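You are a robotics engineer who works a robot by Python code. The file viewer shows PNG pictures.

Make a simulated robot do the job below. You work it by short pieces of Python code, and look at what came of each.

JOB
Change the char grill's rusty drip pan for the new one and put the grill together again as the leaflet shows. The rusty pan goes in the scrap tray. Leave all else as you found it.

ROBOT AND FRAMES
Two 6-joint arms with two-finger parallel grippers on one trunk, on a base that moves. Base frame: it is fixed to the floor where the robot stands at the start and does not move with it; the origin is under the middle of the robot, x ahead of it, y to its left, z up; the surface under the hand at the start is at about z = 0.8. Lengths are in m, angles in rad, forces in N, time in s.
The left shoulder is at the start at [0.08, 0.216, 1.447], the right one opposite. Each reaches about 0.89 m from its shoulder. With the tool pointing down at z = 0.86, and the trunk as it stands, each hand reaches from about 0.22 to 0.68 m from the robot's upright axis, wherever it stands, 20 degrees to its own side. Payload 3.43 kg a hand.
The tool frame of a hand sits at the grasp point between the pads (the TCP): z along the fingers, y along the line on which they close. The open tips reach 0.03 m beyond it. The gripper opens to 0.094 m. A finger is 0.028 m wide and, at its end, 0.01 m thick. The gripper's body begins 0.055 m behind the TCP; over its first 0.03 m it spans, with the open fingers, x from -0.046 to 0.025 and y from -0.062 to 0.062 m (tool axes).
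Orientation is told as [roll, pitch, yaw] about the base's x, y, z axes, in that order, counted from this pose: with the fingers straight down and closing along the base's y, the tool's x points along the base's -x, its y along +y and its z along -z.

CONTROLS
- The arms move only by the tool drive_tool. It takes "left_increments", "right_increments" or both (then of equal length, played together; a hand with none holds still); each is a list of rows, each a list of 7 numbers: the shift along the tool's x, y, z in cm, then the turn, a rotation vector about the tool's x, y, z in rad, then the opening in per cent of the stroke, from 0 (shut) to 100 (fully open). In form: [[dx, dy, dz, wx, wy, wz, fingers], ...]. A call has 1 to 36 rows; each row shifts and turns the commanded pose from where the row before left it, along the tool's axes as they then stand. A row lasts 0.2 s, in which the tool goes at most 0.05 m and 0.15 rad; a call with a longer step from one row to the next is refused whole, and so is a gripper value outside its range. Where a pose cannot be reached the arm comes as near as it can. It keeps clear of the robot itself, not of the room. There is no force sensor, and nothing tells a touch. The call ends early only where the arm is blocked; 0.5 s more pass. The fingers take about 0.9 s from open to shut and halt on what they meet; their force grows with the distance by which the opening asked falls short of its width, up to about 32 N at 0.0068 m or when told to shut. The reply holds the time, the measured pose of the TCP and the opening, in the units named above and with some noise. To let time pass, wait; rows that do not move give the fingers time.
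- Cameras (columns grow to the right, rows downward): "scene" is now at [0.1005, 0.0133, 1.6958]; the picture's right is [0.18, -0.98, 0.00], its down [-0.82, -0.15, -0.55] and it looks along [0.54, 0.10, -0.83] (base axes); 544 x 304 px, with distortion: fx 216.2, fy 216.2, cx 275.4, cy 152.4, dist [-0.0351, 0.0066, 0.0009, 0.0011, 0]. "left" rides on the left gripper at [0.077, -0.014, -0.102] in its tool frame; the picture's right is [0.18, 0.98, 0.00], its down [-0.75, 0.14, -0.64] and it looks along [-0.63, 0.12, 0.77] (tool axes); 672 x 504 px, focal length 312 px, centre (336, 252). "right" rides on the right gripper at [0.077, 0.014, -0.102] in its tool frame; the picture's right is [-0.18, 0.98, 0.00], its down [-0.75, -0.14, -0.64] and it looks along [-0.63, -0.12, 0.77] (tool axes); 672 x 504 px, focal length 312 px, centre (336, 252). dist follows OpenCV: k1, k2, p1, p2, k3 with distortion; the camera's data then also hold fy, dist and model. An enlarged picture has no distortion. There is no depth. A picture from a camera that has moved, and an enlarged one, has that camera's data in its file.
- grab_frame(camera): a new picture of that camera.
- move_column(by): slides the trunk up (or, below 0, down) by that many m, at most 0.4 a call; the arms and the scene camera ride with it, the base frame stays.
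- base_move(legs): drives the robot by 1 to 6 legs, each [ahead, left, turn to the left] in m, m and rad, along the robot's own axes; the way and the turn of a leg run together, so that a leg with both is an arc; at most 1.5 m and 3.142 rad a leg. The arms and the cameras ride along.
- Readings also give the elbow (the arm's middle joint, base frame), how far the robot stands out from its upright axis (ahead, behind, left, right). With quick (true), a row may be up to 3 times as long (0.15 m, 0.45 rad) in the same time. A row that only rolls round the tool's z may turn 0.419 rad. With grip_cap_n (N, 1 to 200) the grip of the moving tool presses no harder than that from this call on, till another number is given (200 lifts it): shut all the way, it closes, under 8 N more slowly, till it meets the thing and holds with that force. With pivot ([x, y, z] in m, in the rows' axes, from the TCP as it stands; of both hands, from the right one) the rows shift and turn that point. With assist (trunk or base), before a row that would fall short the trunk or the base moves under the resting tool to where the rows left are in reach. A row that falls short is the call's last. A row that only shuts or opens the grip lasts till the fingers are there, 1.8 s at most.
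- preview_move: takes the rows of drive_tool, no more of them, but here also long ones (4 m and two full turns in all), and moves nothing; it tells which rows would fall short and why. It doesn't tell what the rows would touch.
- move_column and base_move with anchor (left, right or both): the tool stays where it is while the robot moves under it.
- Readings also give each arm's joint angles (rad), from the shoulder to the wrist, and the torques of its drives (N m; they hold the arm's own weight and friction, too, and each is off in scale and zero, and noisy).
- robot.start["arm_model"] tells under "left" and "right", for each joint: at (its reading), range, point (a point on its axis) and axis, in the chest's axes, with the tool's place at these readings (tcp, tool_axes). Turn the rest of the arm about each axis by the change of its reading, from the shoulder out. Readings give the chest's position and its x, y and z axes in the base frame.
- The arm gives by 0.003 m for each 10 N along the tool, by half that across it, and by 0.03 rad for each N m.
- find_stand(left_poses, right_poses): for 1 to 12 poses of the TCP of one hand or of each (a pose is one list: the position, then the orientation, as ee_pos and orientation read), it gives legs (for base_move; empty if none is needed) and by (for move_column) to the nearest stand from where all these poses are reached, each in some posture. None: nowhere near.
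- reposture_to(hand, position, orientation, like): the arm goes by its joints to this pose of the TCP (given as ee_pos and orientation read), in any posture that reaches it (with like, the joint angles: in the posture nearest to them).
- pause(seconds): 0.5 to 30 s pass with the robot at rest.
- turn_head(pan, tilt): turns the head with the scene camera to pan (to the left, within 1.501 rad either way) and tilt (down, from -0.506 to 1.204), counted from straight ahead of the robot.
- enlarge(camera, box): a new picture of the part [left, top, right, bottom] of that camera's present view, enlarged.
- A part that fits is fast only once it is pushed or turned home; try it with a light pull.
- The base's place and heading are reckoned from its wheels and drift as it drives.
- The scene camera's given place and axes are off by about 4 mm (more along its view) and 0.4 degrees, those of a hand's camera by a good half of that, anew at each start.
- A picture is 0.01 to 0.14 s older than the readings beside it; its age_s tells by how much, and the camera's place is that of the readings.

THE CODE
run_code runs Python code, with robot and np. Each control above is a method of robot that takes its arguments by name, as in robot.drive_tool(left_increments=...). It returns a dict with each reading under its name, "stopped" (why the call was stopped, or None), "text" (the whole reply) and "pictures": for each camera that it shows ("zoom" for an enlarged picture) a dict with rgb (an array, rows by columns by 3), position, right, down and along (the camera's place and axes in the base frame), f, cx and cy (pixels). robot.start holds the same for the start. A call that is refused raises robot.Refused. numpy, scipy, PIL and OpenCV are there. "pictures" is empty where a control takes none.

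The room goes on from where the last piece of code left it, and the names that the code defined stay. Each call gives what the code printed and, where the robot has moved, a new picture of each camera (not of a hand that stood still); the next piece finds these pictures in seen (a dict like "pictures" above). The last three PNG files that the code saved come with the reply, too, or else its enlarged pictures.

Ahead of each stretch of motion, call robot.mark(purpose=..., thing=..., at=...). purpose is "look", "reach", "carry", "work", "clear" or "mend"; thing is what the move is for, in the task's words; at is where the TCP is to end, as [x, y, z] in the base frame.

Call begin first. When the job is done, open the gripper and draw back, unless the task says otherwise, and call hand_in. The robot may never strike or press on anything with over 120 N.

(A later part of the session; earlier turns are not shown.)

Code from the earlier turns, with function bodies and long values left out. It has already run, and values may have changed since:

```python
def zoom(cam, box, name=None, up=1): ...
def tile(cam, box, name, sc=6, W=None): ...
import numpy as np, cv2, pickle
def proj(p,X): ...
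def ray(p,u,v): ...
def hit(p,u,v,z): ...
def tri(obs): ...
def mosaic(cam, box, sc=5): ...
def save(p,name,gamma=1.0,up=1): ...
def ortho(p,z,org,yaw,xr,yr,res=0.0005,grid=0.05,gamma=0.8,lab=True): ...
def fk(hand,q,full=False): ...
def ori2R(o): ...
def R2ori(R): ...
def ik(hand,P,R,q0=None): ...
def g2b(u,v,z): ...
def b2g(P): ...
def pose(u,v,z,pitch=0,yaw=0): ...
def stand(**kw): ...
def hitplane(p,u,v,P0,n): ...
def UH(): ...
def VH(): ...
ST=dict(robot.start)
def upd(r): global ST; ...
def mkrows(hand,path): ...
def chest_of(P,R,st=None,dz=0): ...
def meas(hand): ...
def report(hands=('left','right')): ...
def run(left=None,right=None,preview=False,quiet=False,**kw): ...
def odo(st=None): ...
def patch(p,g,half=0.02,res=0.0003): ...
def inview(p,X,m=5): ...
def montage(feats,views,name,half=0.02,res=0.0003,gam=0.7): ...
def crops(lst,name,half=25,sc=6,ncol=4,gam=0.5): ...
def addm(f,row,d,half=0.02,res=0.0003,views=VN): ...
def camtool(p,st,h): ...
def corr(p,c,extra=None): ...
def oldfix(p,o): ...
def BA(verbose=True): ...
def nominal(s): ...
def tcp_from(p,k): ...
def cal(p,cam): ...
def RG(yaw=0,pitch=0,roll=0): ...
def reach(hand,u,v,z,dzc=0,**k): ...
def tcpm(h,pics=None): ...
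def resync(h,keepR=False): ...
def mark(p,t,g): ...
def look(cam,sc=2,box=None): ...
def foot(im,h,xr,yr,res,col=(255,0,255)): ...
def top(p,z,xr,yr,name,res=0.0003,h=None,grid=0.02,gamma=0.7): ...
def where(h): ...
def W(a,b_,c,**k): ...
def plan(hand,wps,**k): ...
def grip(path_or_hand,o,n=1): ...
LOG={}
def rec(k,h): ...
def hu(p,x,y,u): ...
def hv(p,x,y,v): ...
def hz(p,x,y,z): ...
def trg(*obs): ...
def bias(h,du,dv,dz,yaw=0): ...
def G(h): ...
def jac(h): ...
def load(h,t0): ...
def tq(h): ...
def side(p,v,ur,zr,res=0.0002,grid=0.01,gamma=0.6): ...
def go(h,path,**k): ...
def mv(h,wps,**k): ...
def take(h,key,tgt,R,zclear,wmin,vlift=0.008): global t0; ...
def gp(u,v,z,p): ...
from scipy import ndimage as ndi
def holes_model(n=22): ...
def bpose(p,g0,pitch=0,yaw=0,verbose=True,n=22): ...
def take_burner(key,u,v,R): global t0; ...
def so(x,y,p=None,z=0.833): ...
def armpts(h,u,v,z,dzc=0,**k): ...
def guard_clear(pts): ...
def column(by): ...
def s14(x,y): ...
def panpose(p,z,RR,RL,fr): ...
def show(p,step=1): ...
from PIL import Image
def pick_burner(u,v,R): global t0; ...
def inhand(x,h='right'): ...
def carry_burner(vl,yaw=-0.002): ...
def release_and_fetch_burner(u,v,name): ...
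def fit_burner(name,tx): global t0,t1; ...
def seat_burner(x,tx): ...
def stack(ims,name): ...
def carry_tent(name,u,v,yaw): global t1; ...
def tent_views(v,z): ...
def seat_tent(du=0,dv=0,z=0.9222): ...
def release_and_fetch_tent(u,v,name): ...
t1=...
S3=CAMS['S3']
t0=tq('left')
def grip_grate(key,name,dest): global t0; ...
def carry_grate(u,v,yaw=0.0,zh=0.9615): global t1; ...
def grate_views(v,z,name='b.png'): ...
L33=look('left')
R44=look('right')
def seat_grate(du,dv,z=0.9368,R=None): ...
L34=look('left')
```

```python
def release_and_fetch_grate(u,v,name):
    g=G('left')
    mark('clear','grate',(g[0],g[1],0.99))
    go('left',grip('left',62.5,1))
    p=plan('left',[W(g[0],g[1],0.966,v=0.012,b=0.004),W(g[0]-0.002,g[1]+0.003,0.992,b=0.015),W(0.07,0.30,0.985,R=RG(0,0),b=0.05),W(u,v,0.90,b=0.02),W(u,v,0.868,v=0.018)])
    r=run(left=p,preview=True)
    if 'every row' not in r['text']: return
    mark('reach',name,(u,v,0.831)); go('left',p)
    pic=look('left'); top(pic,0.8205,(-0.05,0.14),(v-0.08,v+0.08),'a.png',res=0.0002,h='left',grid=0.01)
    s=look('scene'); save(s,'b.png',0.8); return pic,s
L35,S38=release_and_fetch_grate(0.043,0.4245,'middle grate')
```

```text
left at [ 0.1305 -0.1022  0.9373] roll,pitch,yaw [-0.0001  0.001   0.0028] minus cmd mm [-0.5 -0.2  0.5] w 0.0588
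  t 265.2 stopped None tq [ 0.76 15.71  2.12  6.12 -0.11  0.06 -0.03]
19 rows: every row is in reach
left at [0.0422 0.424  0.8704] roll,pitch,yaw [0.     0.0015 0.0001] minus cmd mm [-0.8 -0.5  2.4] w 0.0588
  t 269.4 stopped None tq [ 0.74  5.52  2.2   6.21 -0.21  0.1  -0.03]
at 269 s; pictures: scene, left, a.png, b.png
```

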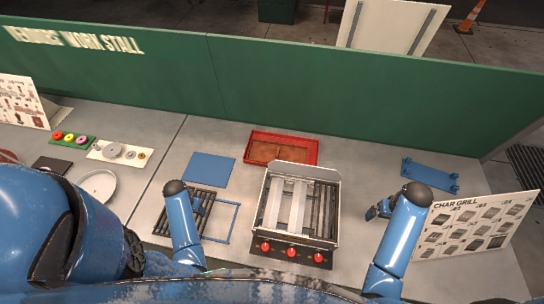

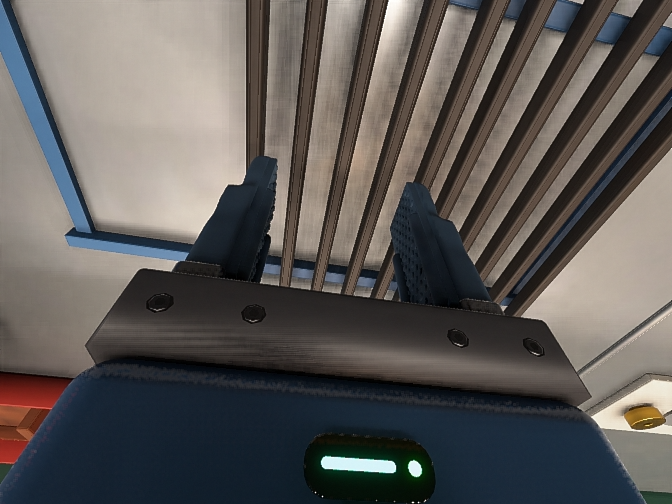

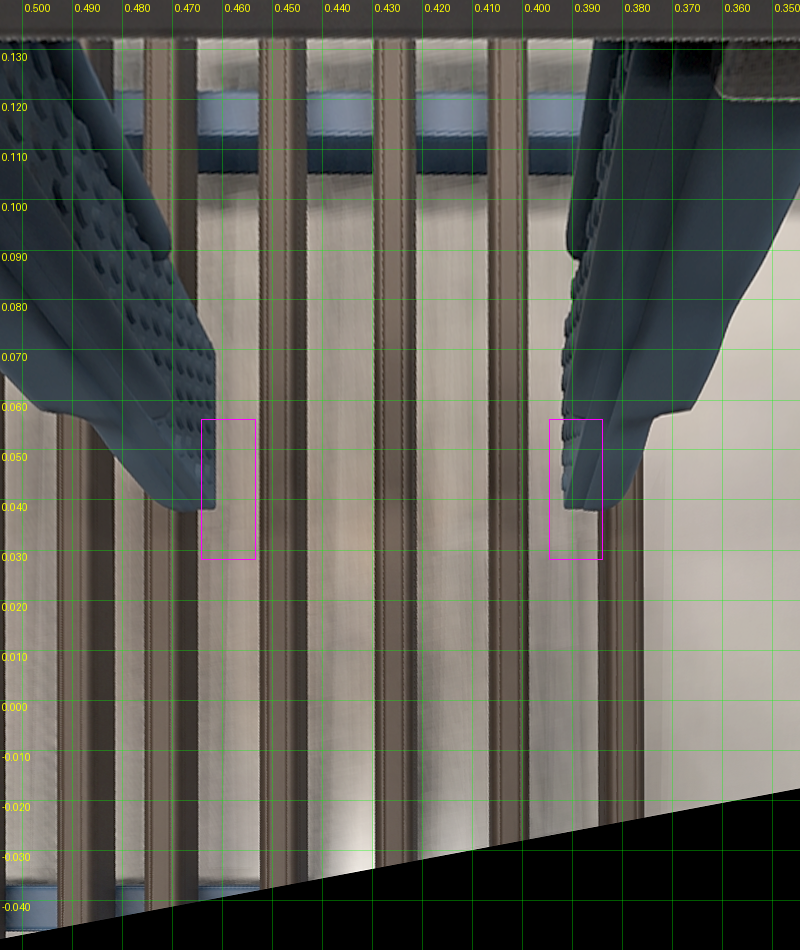

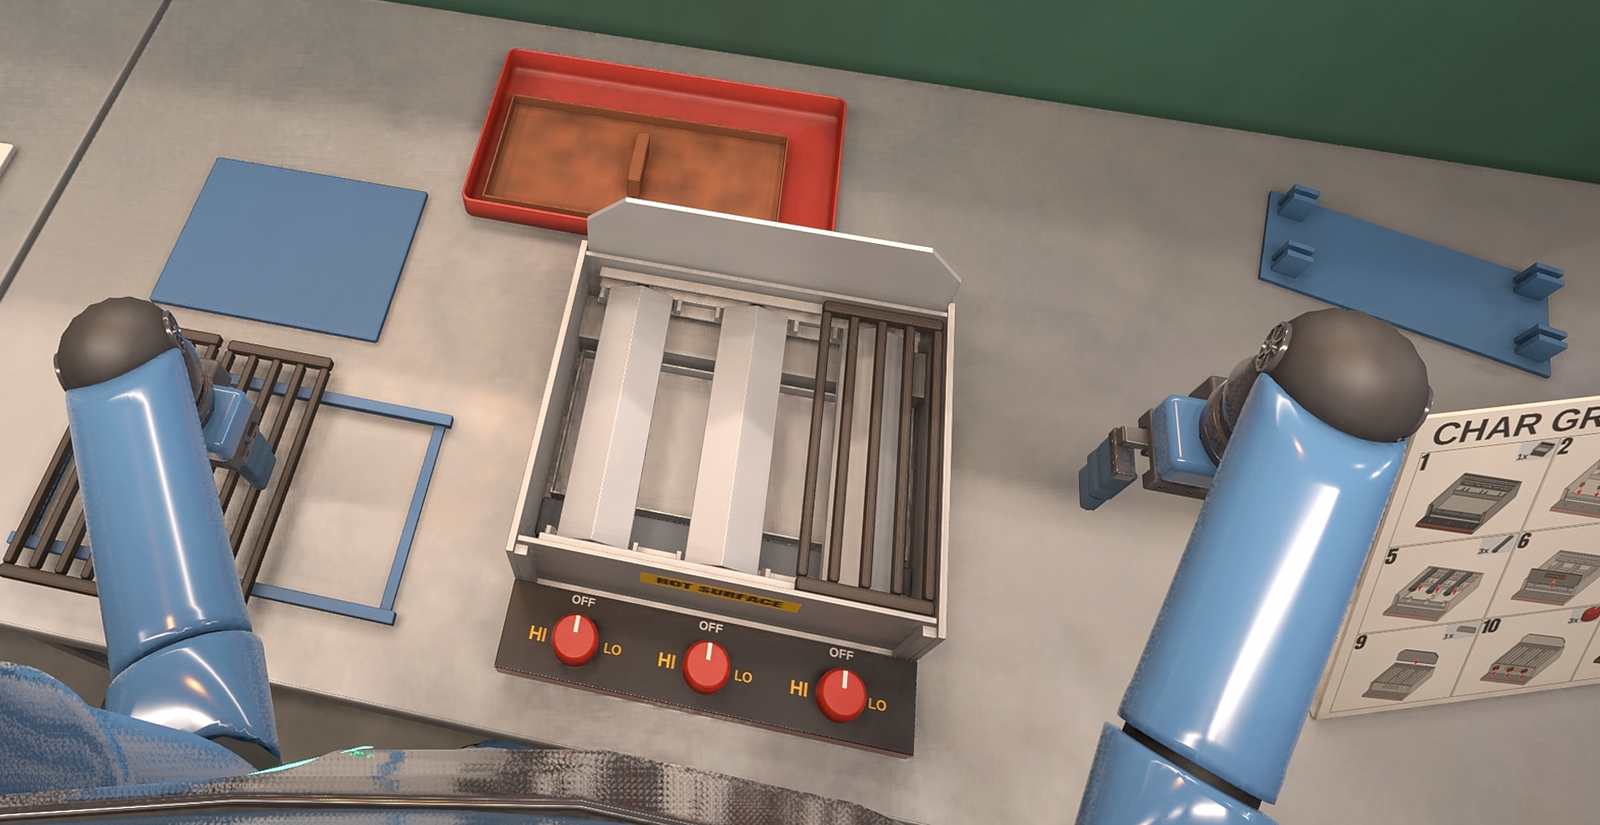

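```python
mv('left',[W(0.0428,0.426,0.856,R=RG(0,0),v=0.010,b=0.003),W(0.0428,0.426,0.8295,v=0.010)],vend=0.004)
L36=look('left'); top(L36,0.8205,(-0.02,0.12),(0.36,0.49),'c.png',res=0.0002,h='left',grid=0.01)
g=b2g(tcpm('left')[0])
if abs(g[1]-0.4256)<0.002 and g[2]<0.833:
    L37=grip_grate('grateM_re','middle grate',(0.1315,0.0,0.94))
```

```text
left at [0.0428 0.4258 0.8313] roll,pitch,yaw [-0.0006  0.0018  0.0021] minus cmd mm [ 0.  -0.2  1.8] w 0.0588
  t 270.6 stopped None tq [ 0.84  5.98  2.15  5.88 -0.13  0.08 -0.04]
left at [0.0426 0.4255 0.8312] roll,pitch,yaw [-0.0002  0.0007  0.    ] minus cmd mm [-0.2 -0.5  1.7] w 0.0538
  t 272.2 stopped None tq [-0.11  7.14  2.1   5.02  0.07  0.87  0.04]
left at [0.0427 0.4251 0.8347] roll,pitch,yaw [-0.0011  0.0012 -0.0004] minus cmd mm [-0.1 -0.9 -2.8] w 0.0538
  t 273.1 stopped None tq [ 0.63 10.35  2.19  8.36 -0.14  0.09 -0.04]
  load [ 4.51  2.48  6.51 -0.49  0.92 -0.  ] fz only 11.1 dtq [-0.21  4.37  2.48 -0.01  0.01  0.  ]
at 273 s; pictures: scene, left, c.png, a.png, b.png
```

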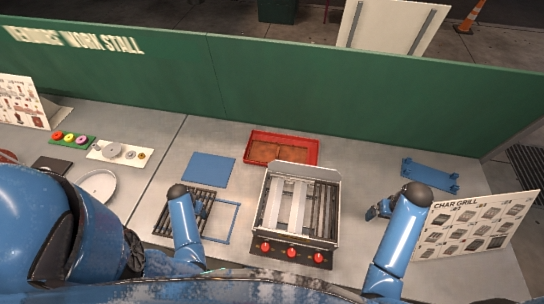

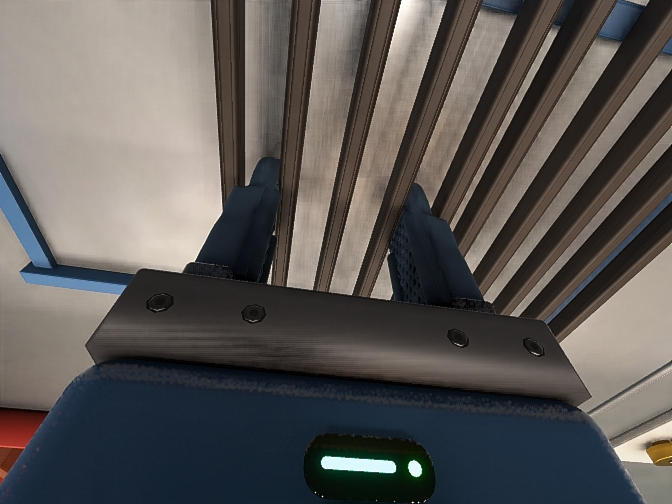

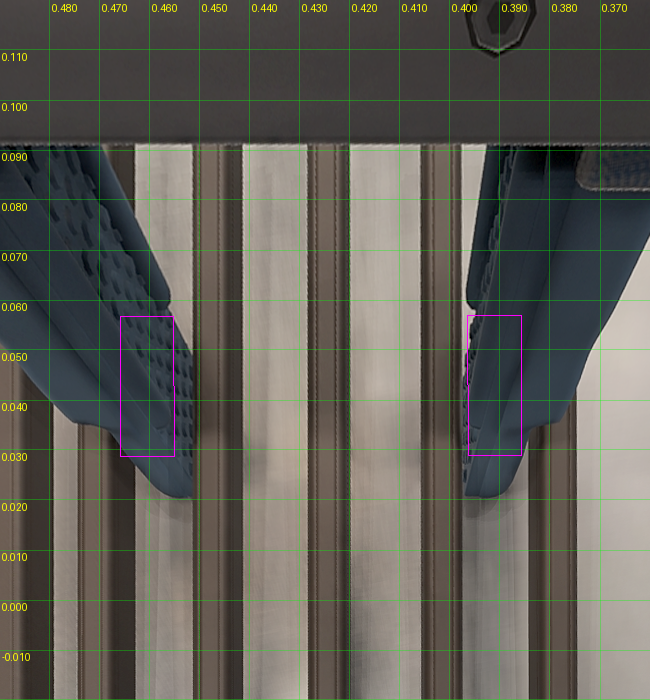

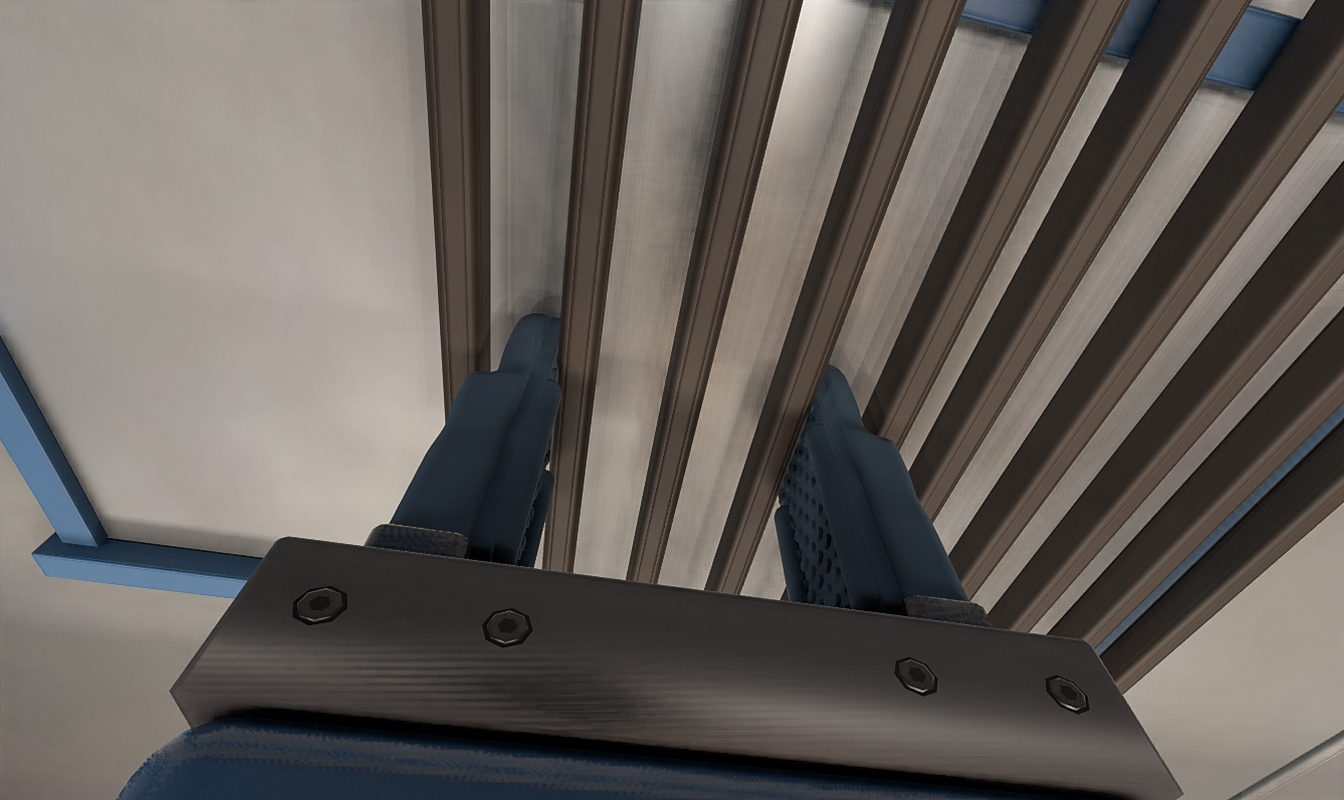

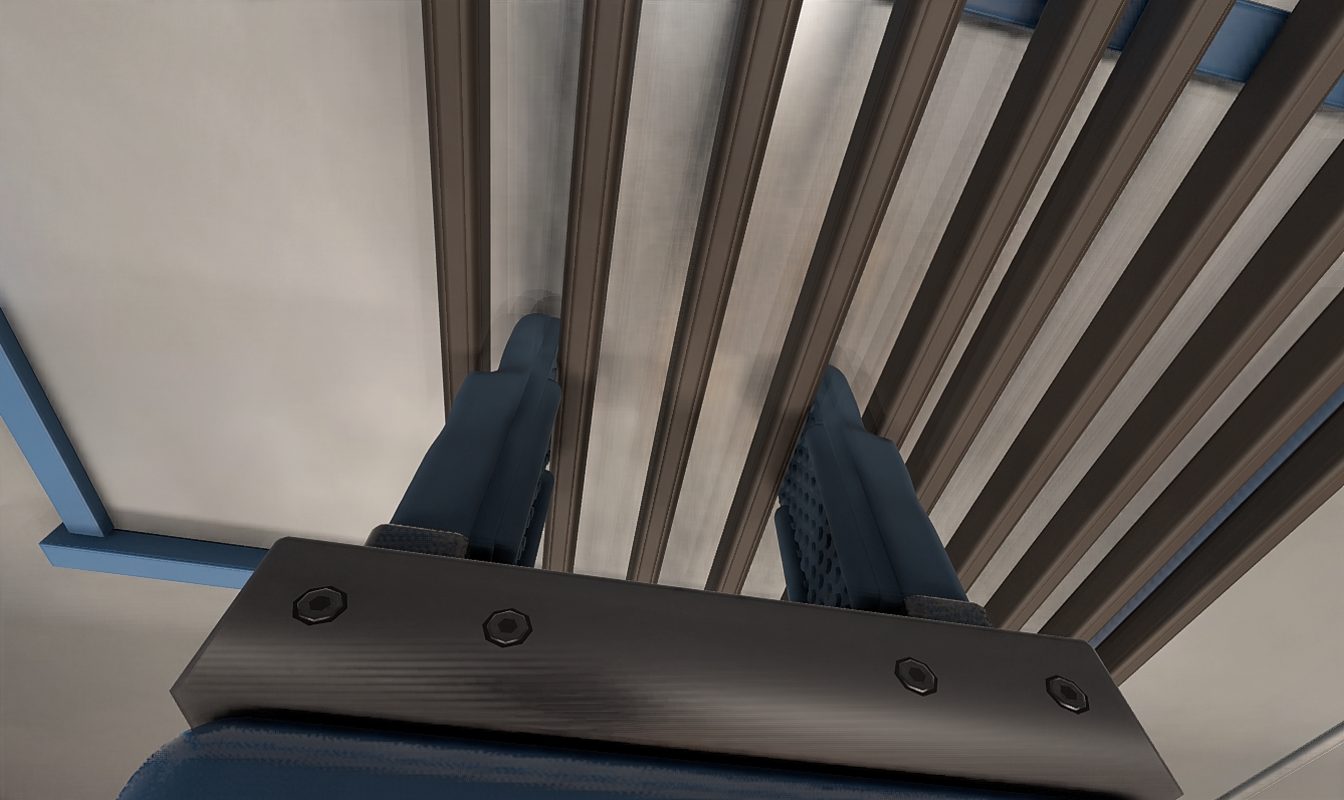

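```python
carry_grate(0.1325,0.0008)
L38=look('left'); save(L38,'a.png',0.8); S39=grate_views(-0.01,0.951)
```

```text
23 rows: every row is in reach
left at [0.1318 0.     0.9614] roll,pitch,yaw [0.0001 0.0016 0.0014] minus cmd mm [-0.7 -0.8 -0.1] w 0.0538
  t 278.7 stopped None tq [ 0.55 15.26  2.3   8.96 -0.13 -0.02  0.  ]
at 279 s; pictures: scene, left, a.png, b.png
```

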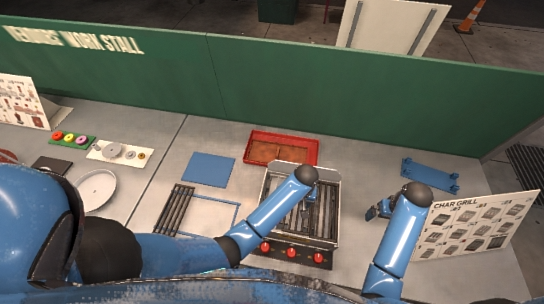

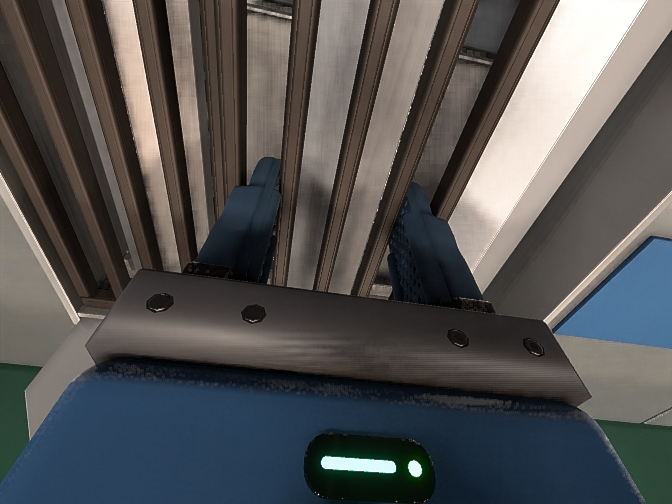

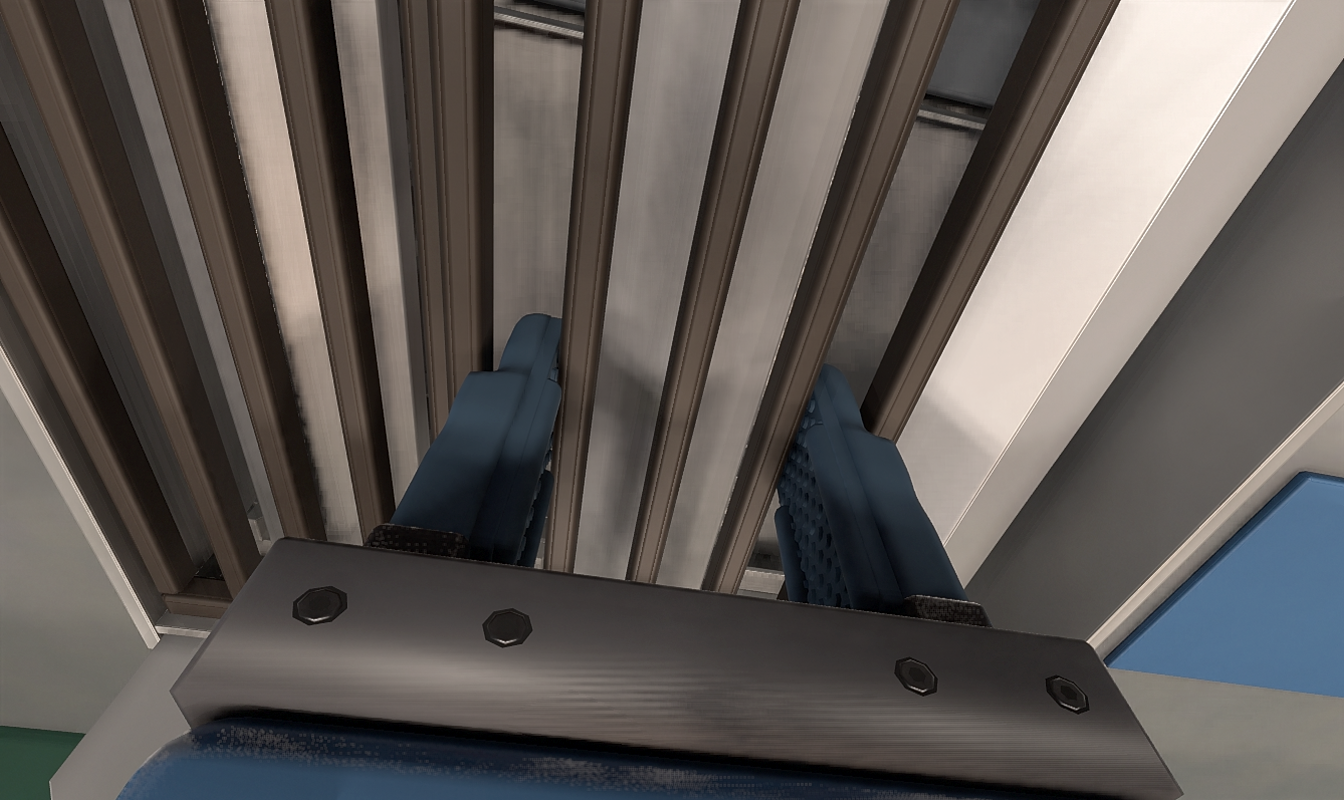

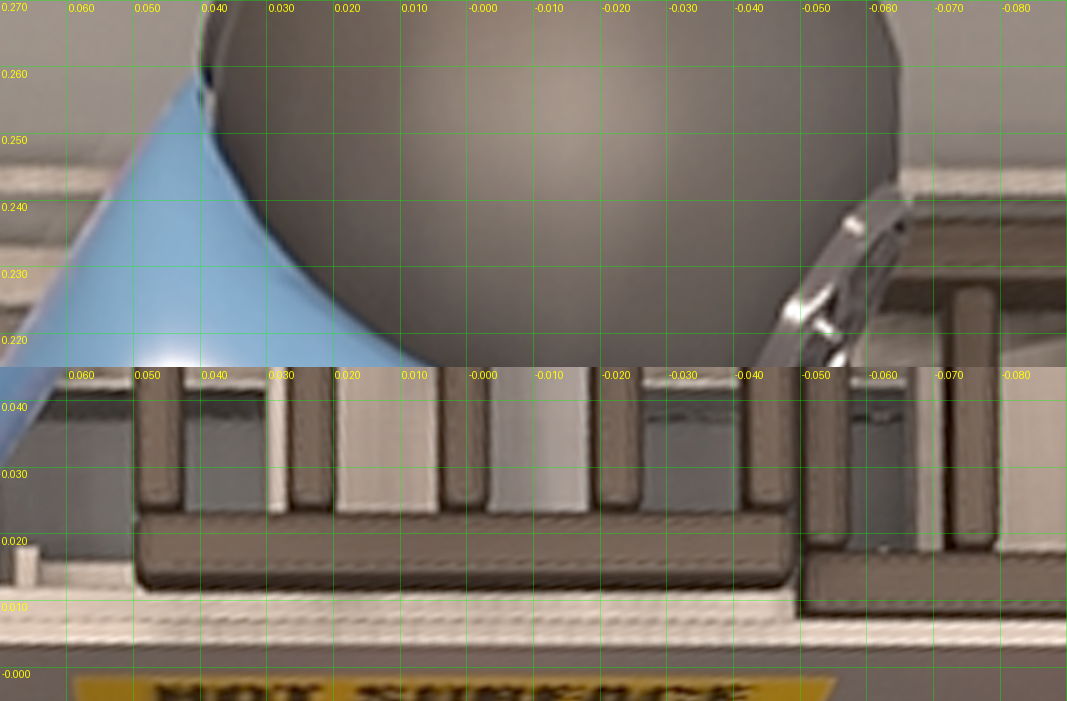

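```python
def bar_edges(pic,z,u,v0,v1):
    vs=np.arange(v0,v1,0.0001); gray=pic['rgb'].astype(np.float32).mean(2)
    prof=0
    for du in np.linspace(-0.002,0.002,9):
        px=proj(pic,np.array([g2b(u+du,v,z) for v in vs])); prof=prof+ndi.map_coordinates(gray,[px[:,1],px[:,0]],order=1,mode='nearest')
    return vs,prof/9
def side_by_side(ims,name):
    im=Image.new('RGB',(sum(i.width for i in ims),max(i.height for i in ims))); x=0
    for i in ims: im.paste(i,(x,0)); x+=i.width
    im.save(name)
a=top(L38,0.948,(0.05,0.19),(-0.07,0.07),None,res=0.00018,grid=0.01)
b=top(L38,0.929,(0.05,0.19),(-0.17,-0.03),None,res=0.00018,grid=0.01)
side_by_side([a,b],'a.png')
```

```text
at 279 s; pictures: a.png
```

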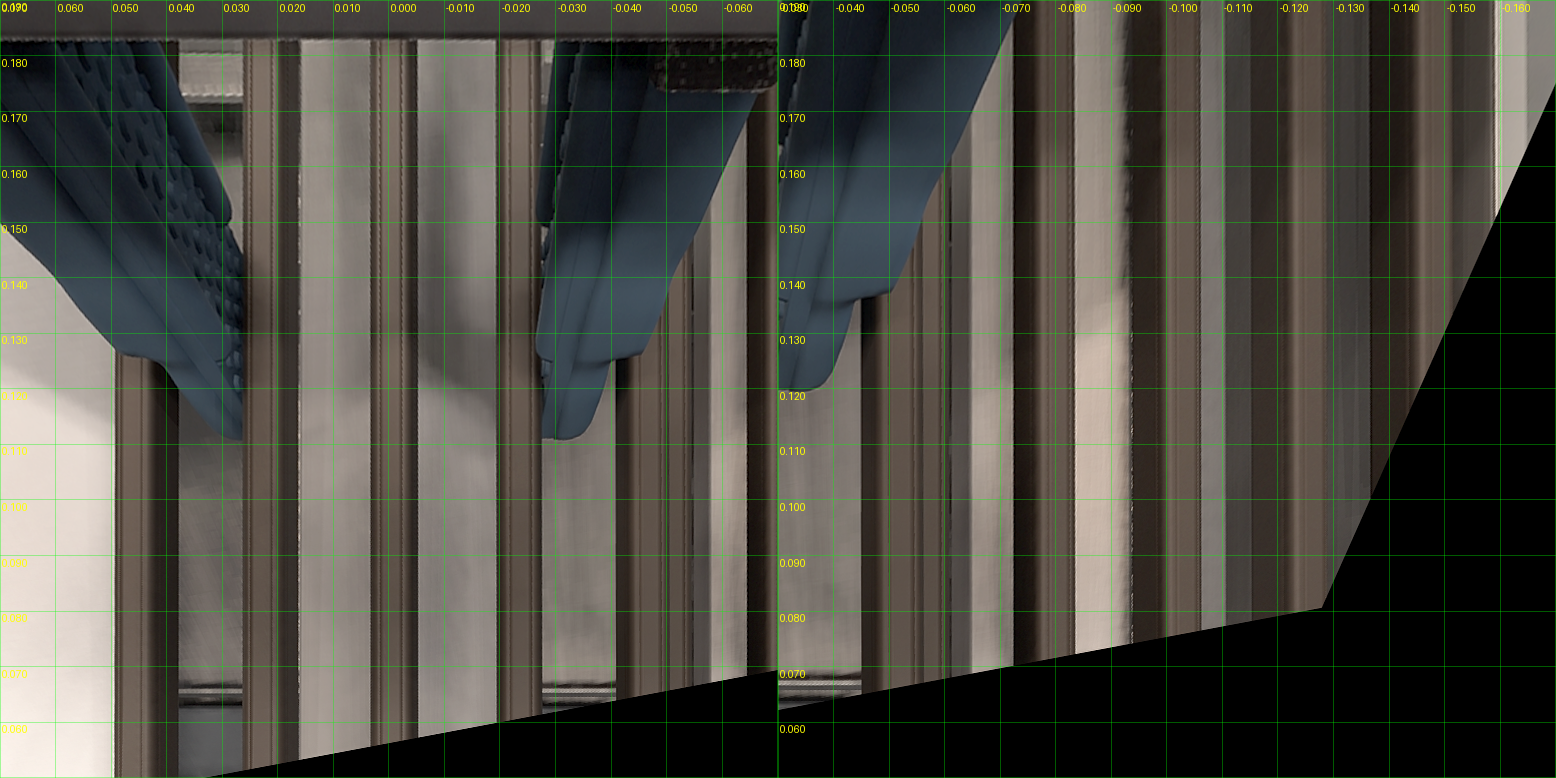

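```python
seat_grate(-0.0008,0.0003,z=0.9398)
L39=look('left'); save(L39,'a.png',0.8); S40=grate_views(-0.01,0.929)
```

```text
left at [ 0.1323 -0.0001  0.9418] roll,pitch,yaw [-0.0008  0.0012 -0.0002] minus cmd mm [ 0.6 -1.2  2. ] w 0.0538
  t 280.0 stopped None tq [ 1.12 15.6   2.23  7.73 -0.1  -0.03 -0.09]
  load [ 5.39 -1.9  -3.81  0.38  1.13 -0.09] fz only -0.9 dtq [ 0.57  0.34 -1.23  0.03 -0.01 -0.09]
at 280 s; pictures: scene, left, a.png, b.png
```

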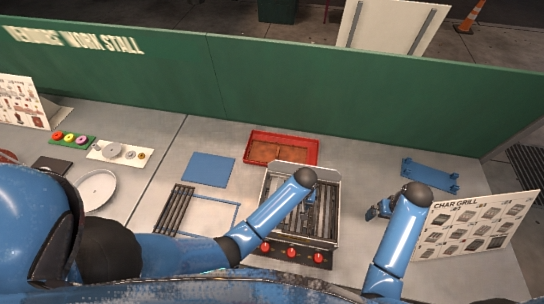

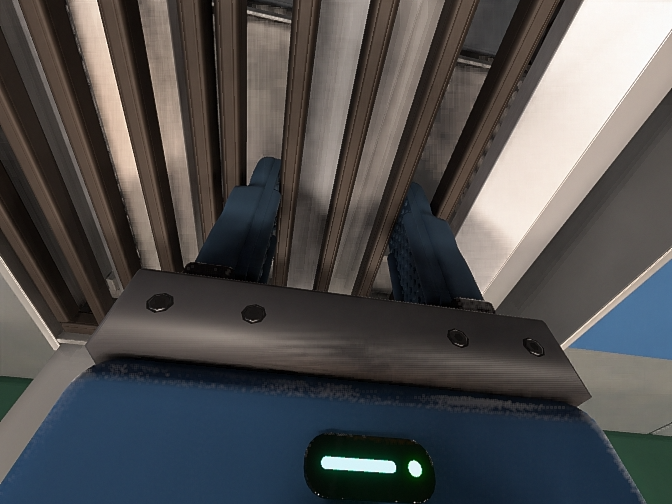

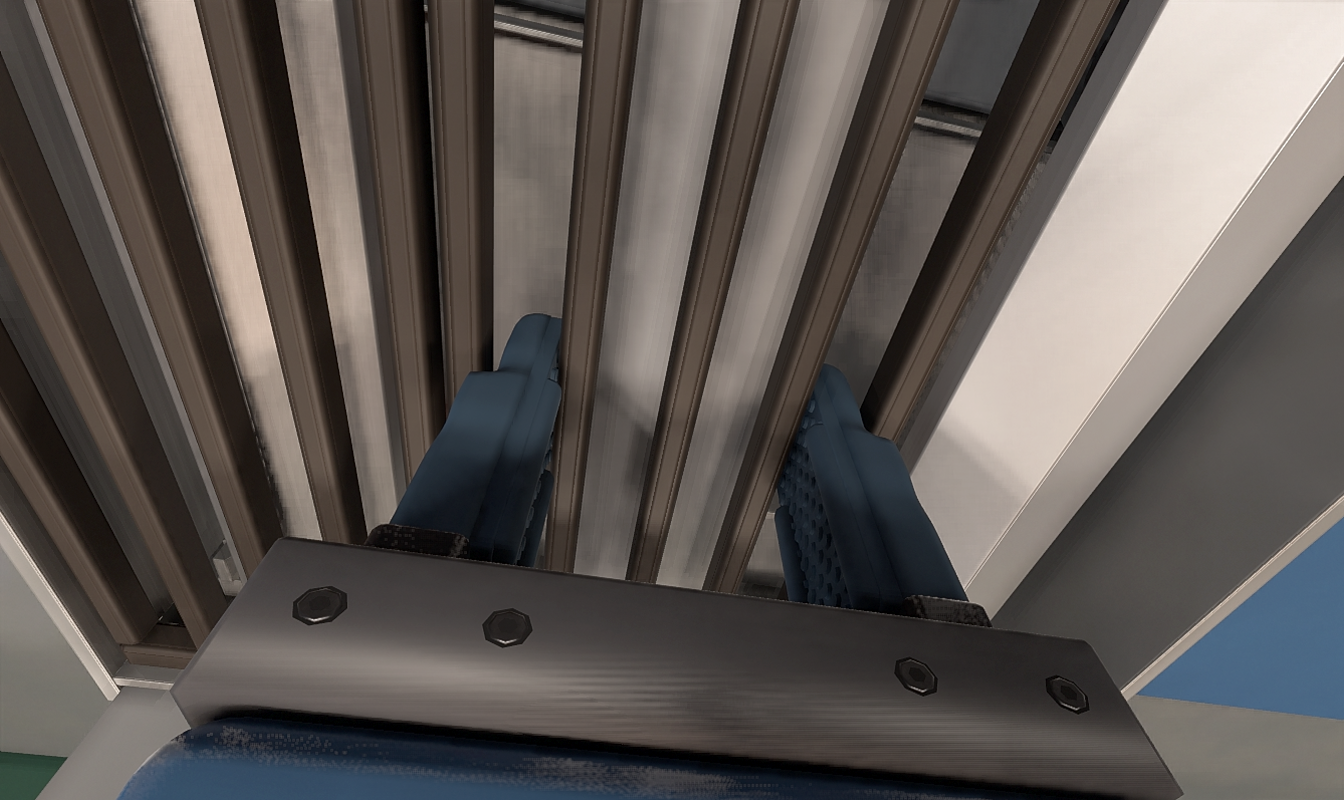

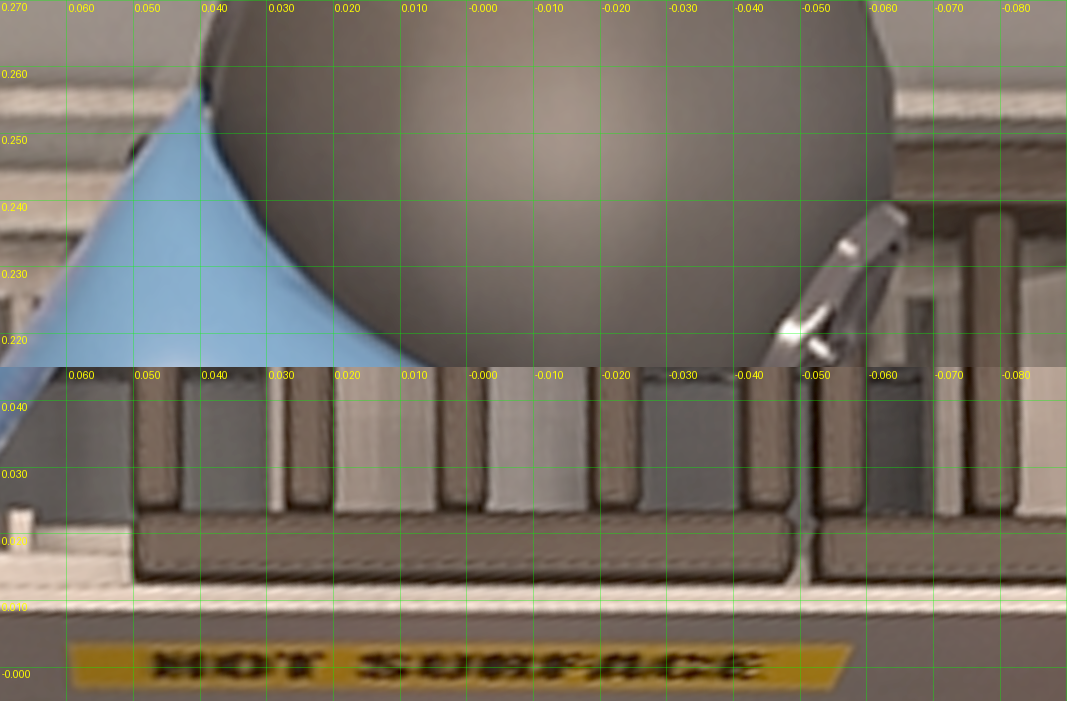

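```python
L40,S41=release_and_fetch_grate(0.0445,0.535,'left grate')
ims=[top(s,0.929,ur,(-0.17,0.17),None,res=0.00022,grid=0.01) for s,ur in((S3,(0.22,0.27)),(S41,(0.22,0.27)),(S3,(-0.005,0.04)),(S41,(-0.005,0.04)))]
stack(ims,'c.png')
```

```text
left at [0.1311 0.0003 0.9405] roll,pitch,yaw [-0.0003  0.0023 -0.0005] minus cmd mm [-0.6 -0.8  0.7] w 0.0589
  t 280.6 stopped None tq [ 0.58 11.35  2.18  6.43 -0.09  0.18 -0.02]
19 rows: every row is in reach
left at [0.0446 0.5347 0.8686] roll,pitch,yaw [-0.0026  0.0038  0.0005] minus cmd mm [ 0.1 -0.3  0.6] w 0.0589
  t 284.7 stopped None tq [ 0.16  9.84  2.12  6.21 -0.23  0.12 -0.01]
at 285 s; pictures: scene, left, a.png, b.png, c.png
```

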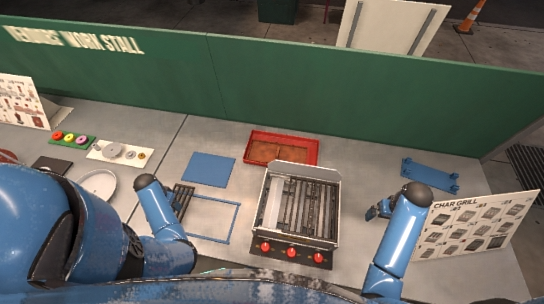

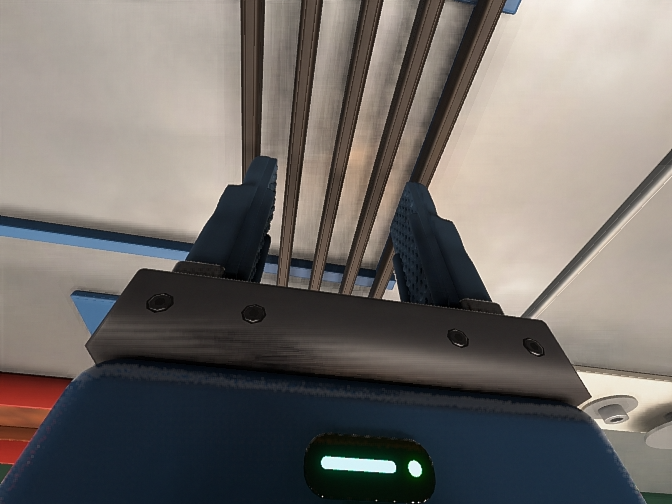

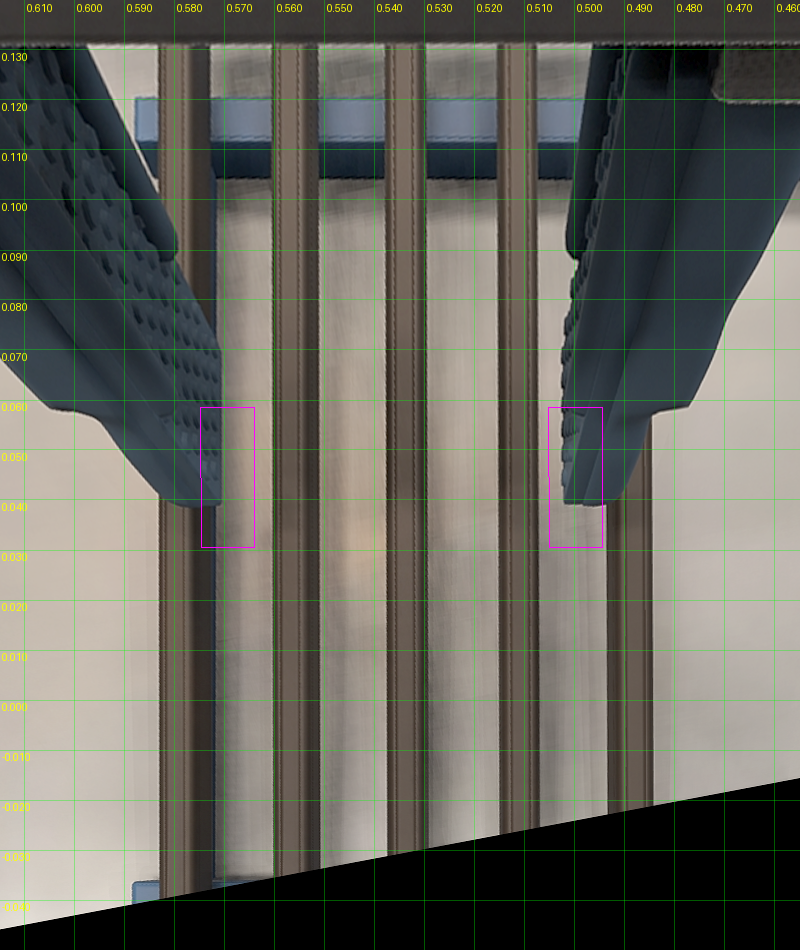

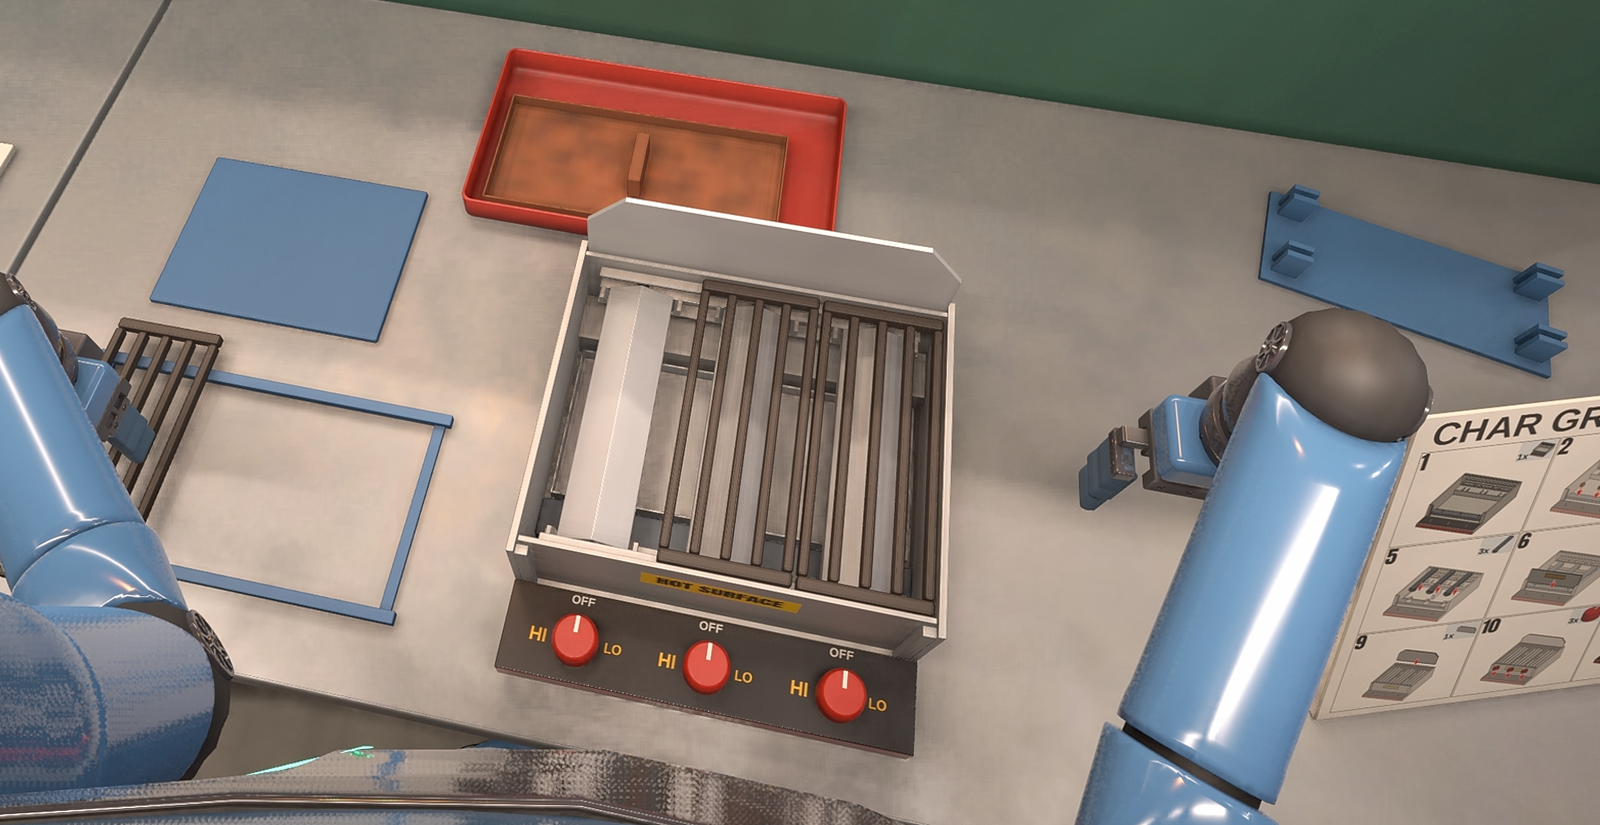

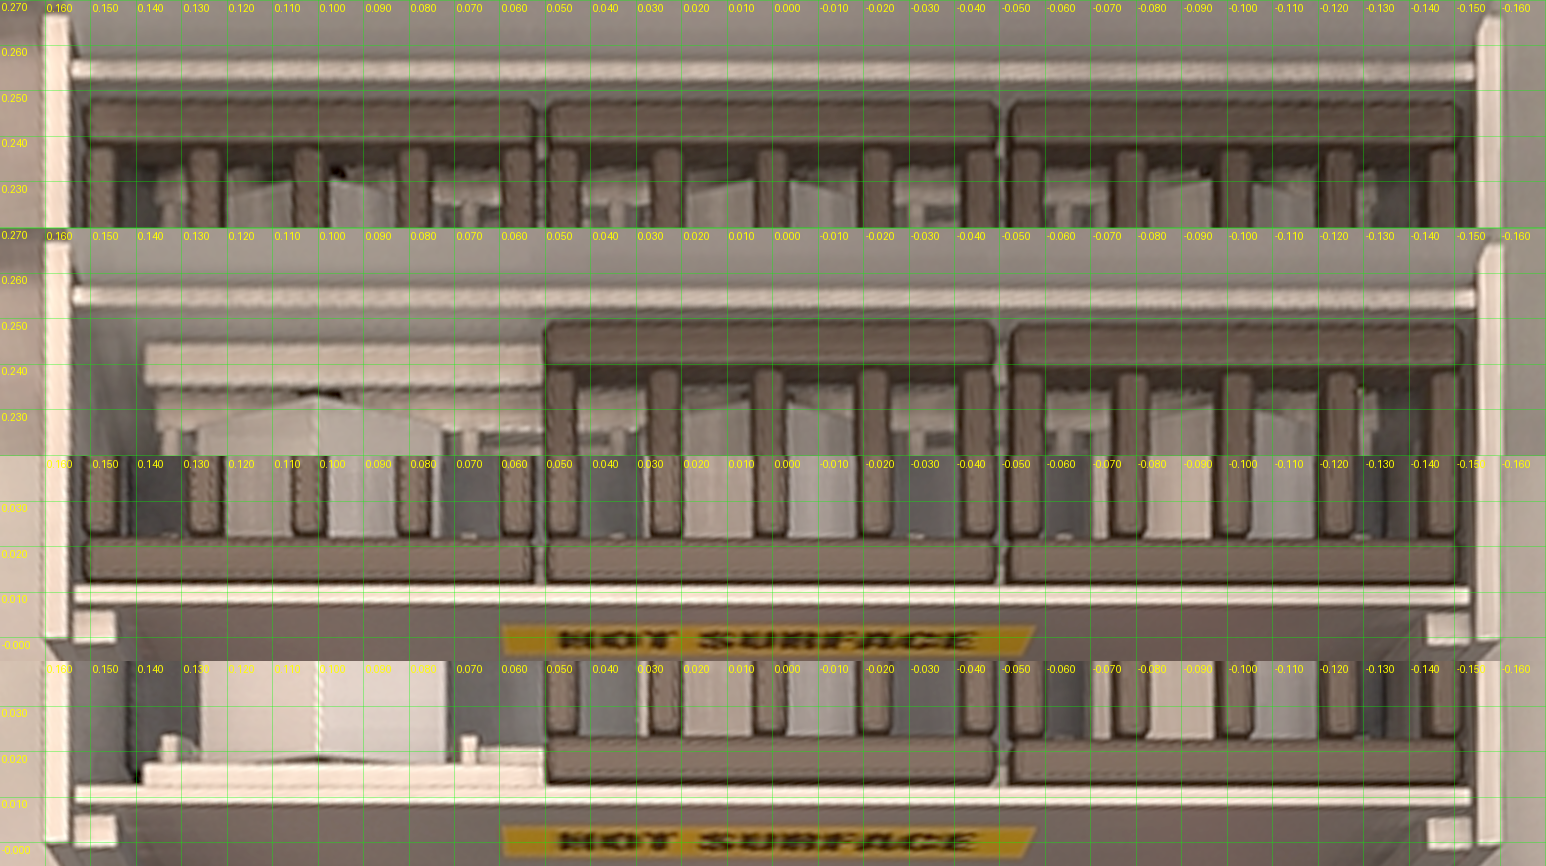

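```python
mv('left',[W(0.0445,0.5343,0.856,R=RG(0.002,-0.002,0.001),v=0.010,b=0.003),W(0.0445,0.5343,0.830,v=0.010)],vend=0.004)
L41=look('left'); top(L41,0.8205,(-0.02,0.12),(0.47,0.60),'c.png',res=0.0002,h='left',grid=0.01)
g=b2g(tcpm('left')[0])
if abs(g[1]-0.5338)<0.002 and g[2]<0.833:
    L42=grip_grate('grateL_re','left grate',(0.1315,0.102,0.94))
```

```text
left at [0.0454 0.5323 0.8316] roll,pitch,yaw [0.0005 0.0021 0.    ] minus cmd mm [ 0.9 -2.   1.6] w 0.0589
  t 286.7 stopped None tq [ 1.13 10.05  2.1   5.28 -0.15  0.16 -0.08]
left at [0.0453 0.5326 0.8319] roll,pitch,yaw [0.0025 0.0016 0.0017] minus cmd mm [ 0.8 -1.7  1.9] w 0.0538
  t 287.7 stopped None tq [ 0.84 10.49  2.17  5.65  0.   -0.05 -0.12]
left at [0.0443 0.5335 0.836 ] roll,pitch,yaw [-0.0007  0.0021 -0.0005] minus cmd mm [-0.2 -0.8 -2. ] w 0.0538
  t 288.6 stopped None tq [ 0.64 14.7   2.16  8.19 -0.15  0.12 -0.05]
  load [ 2.9   1.28  8.77 -0.29  0.62  0.03] fz only 11.1 dtq [-0.49  4.65  2.91  0.   -0.04  0.03]
at 289 s; pictures: scene, left, c.png, a.png, b.png
```

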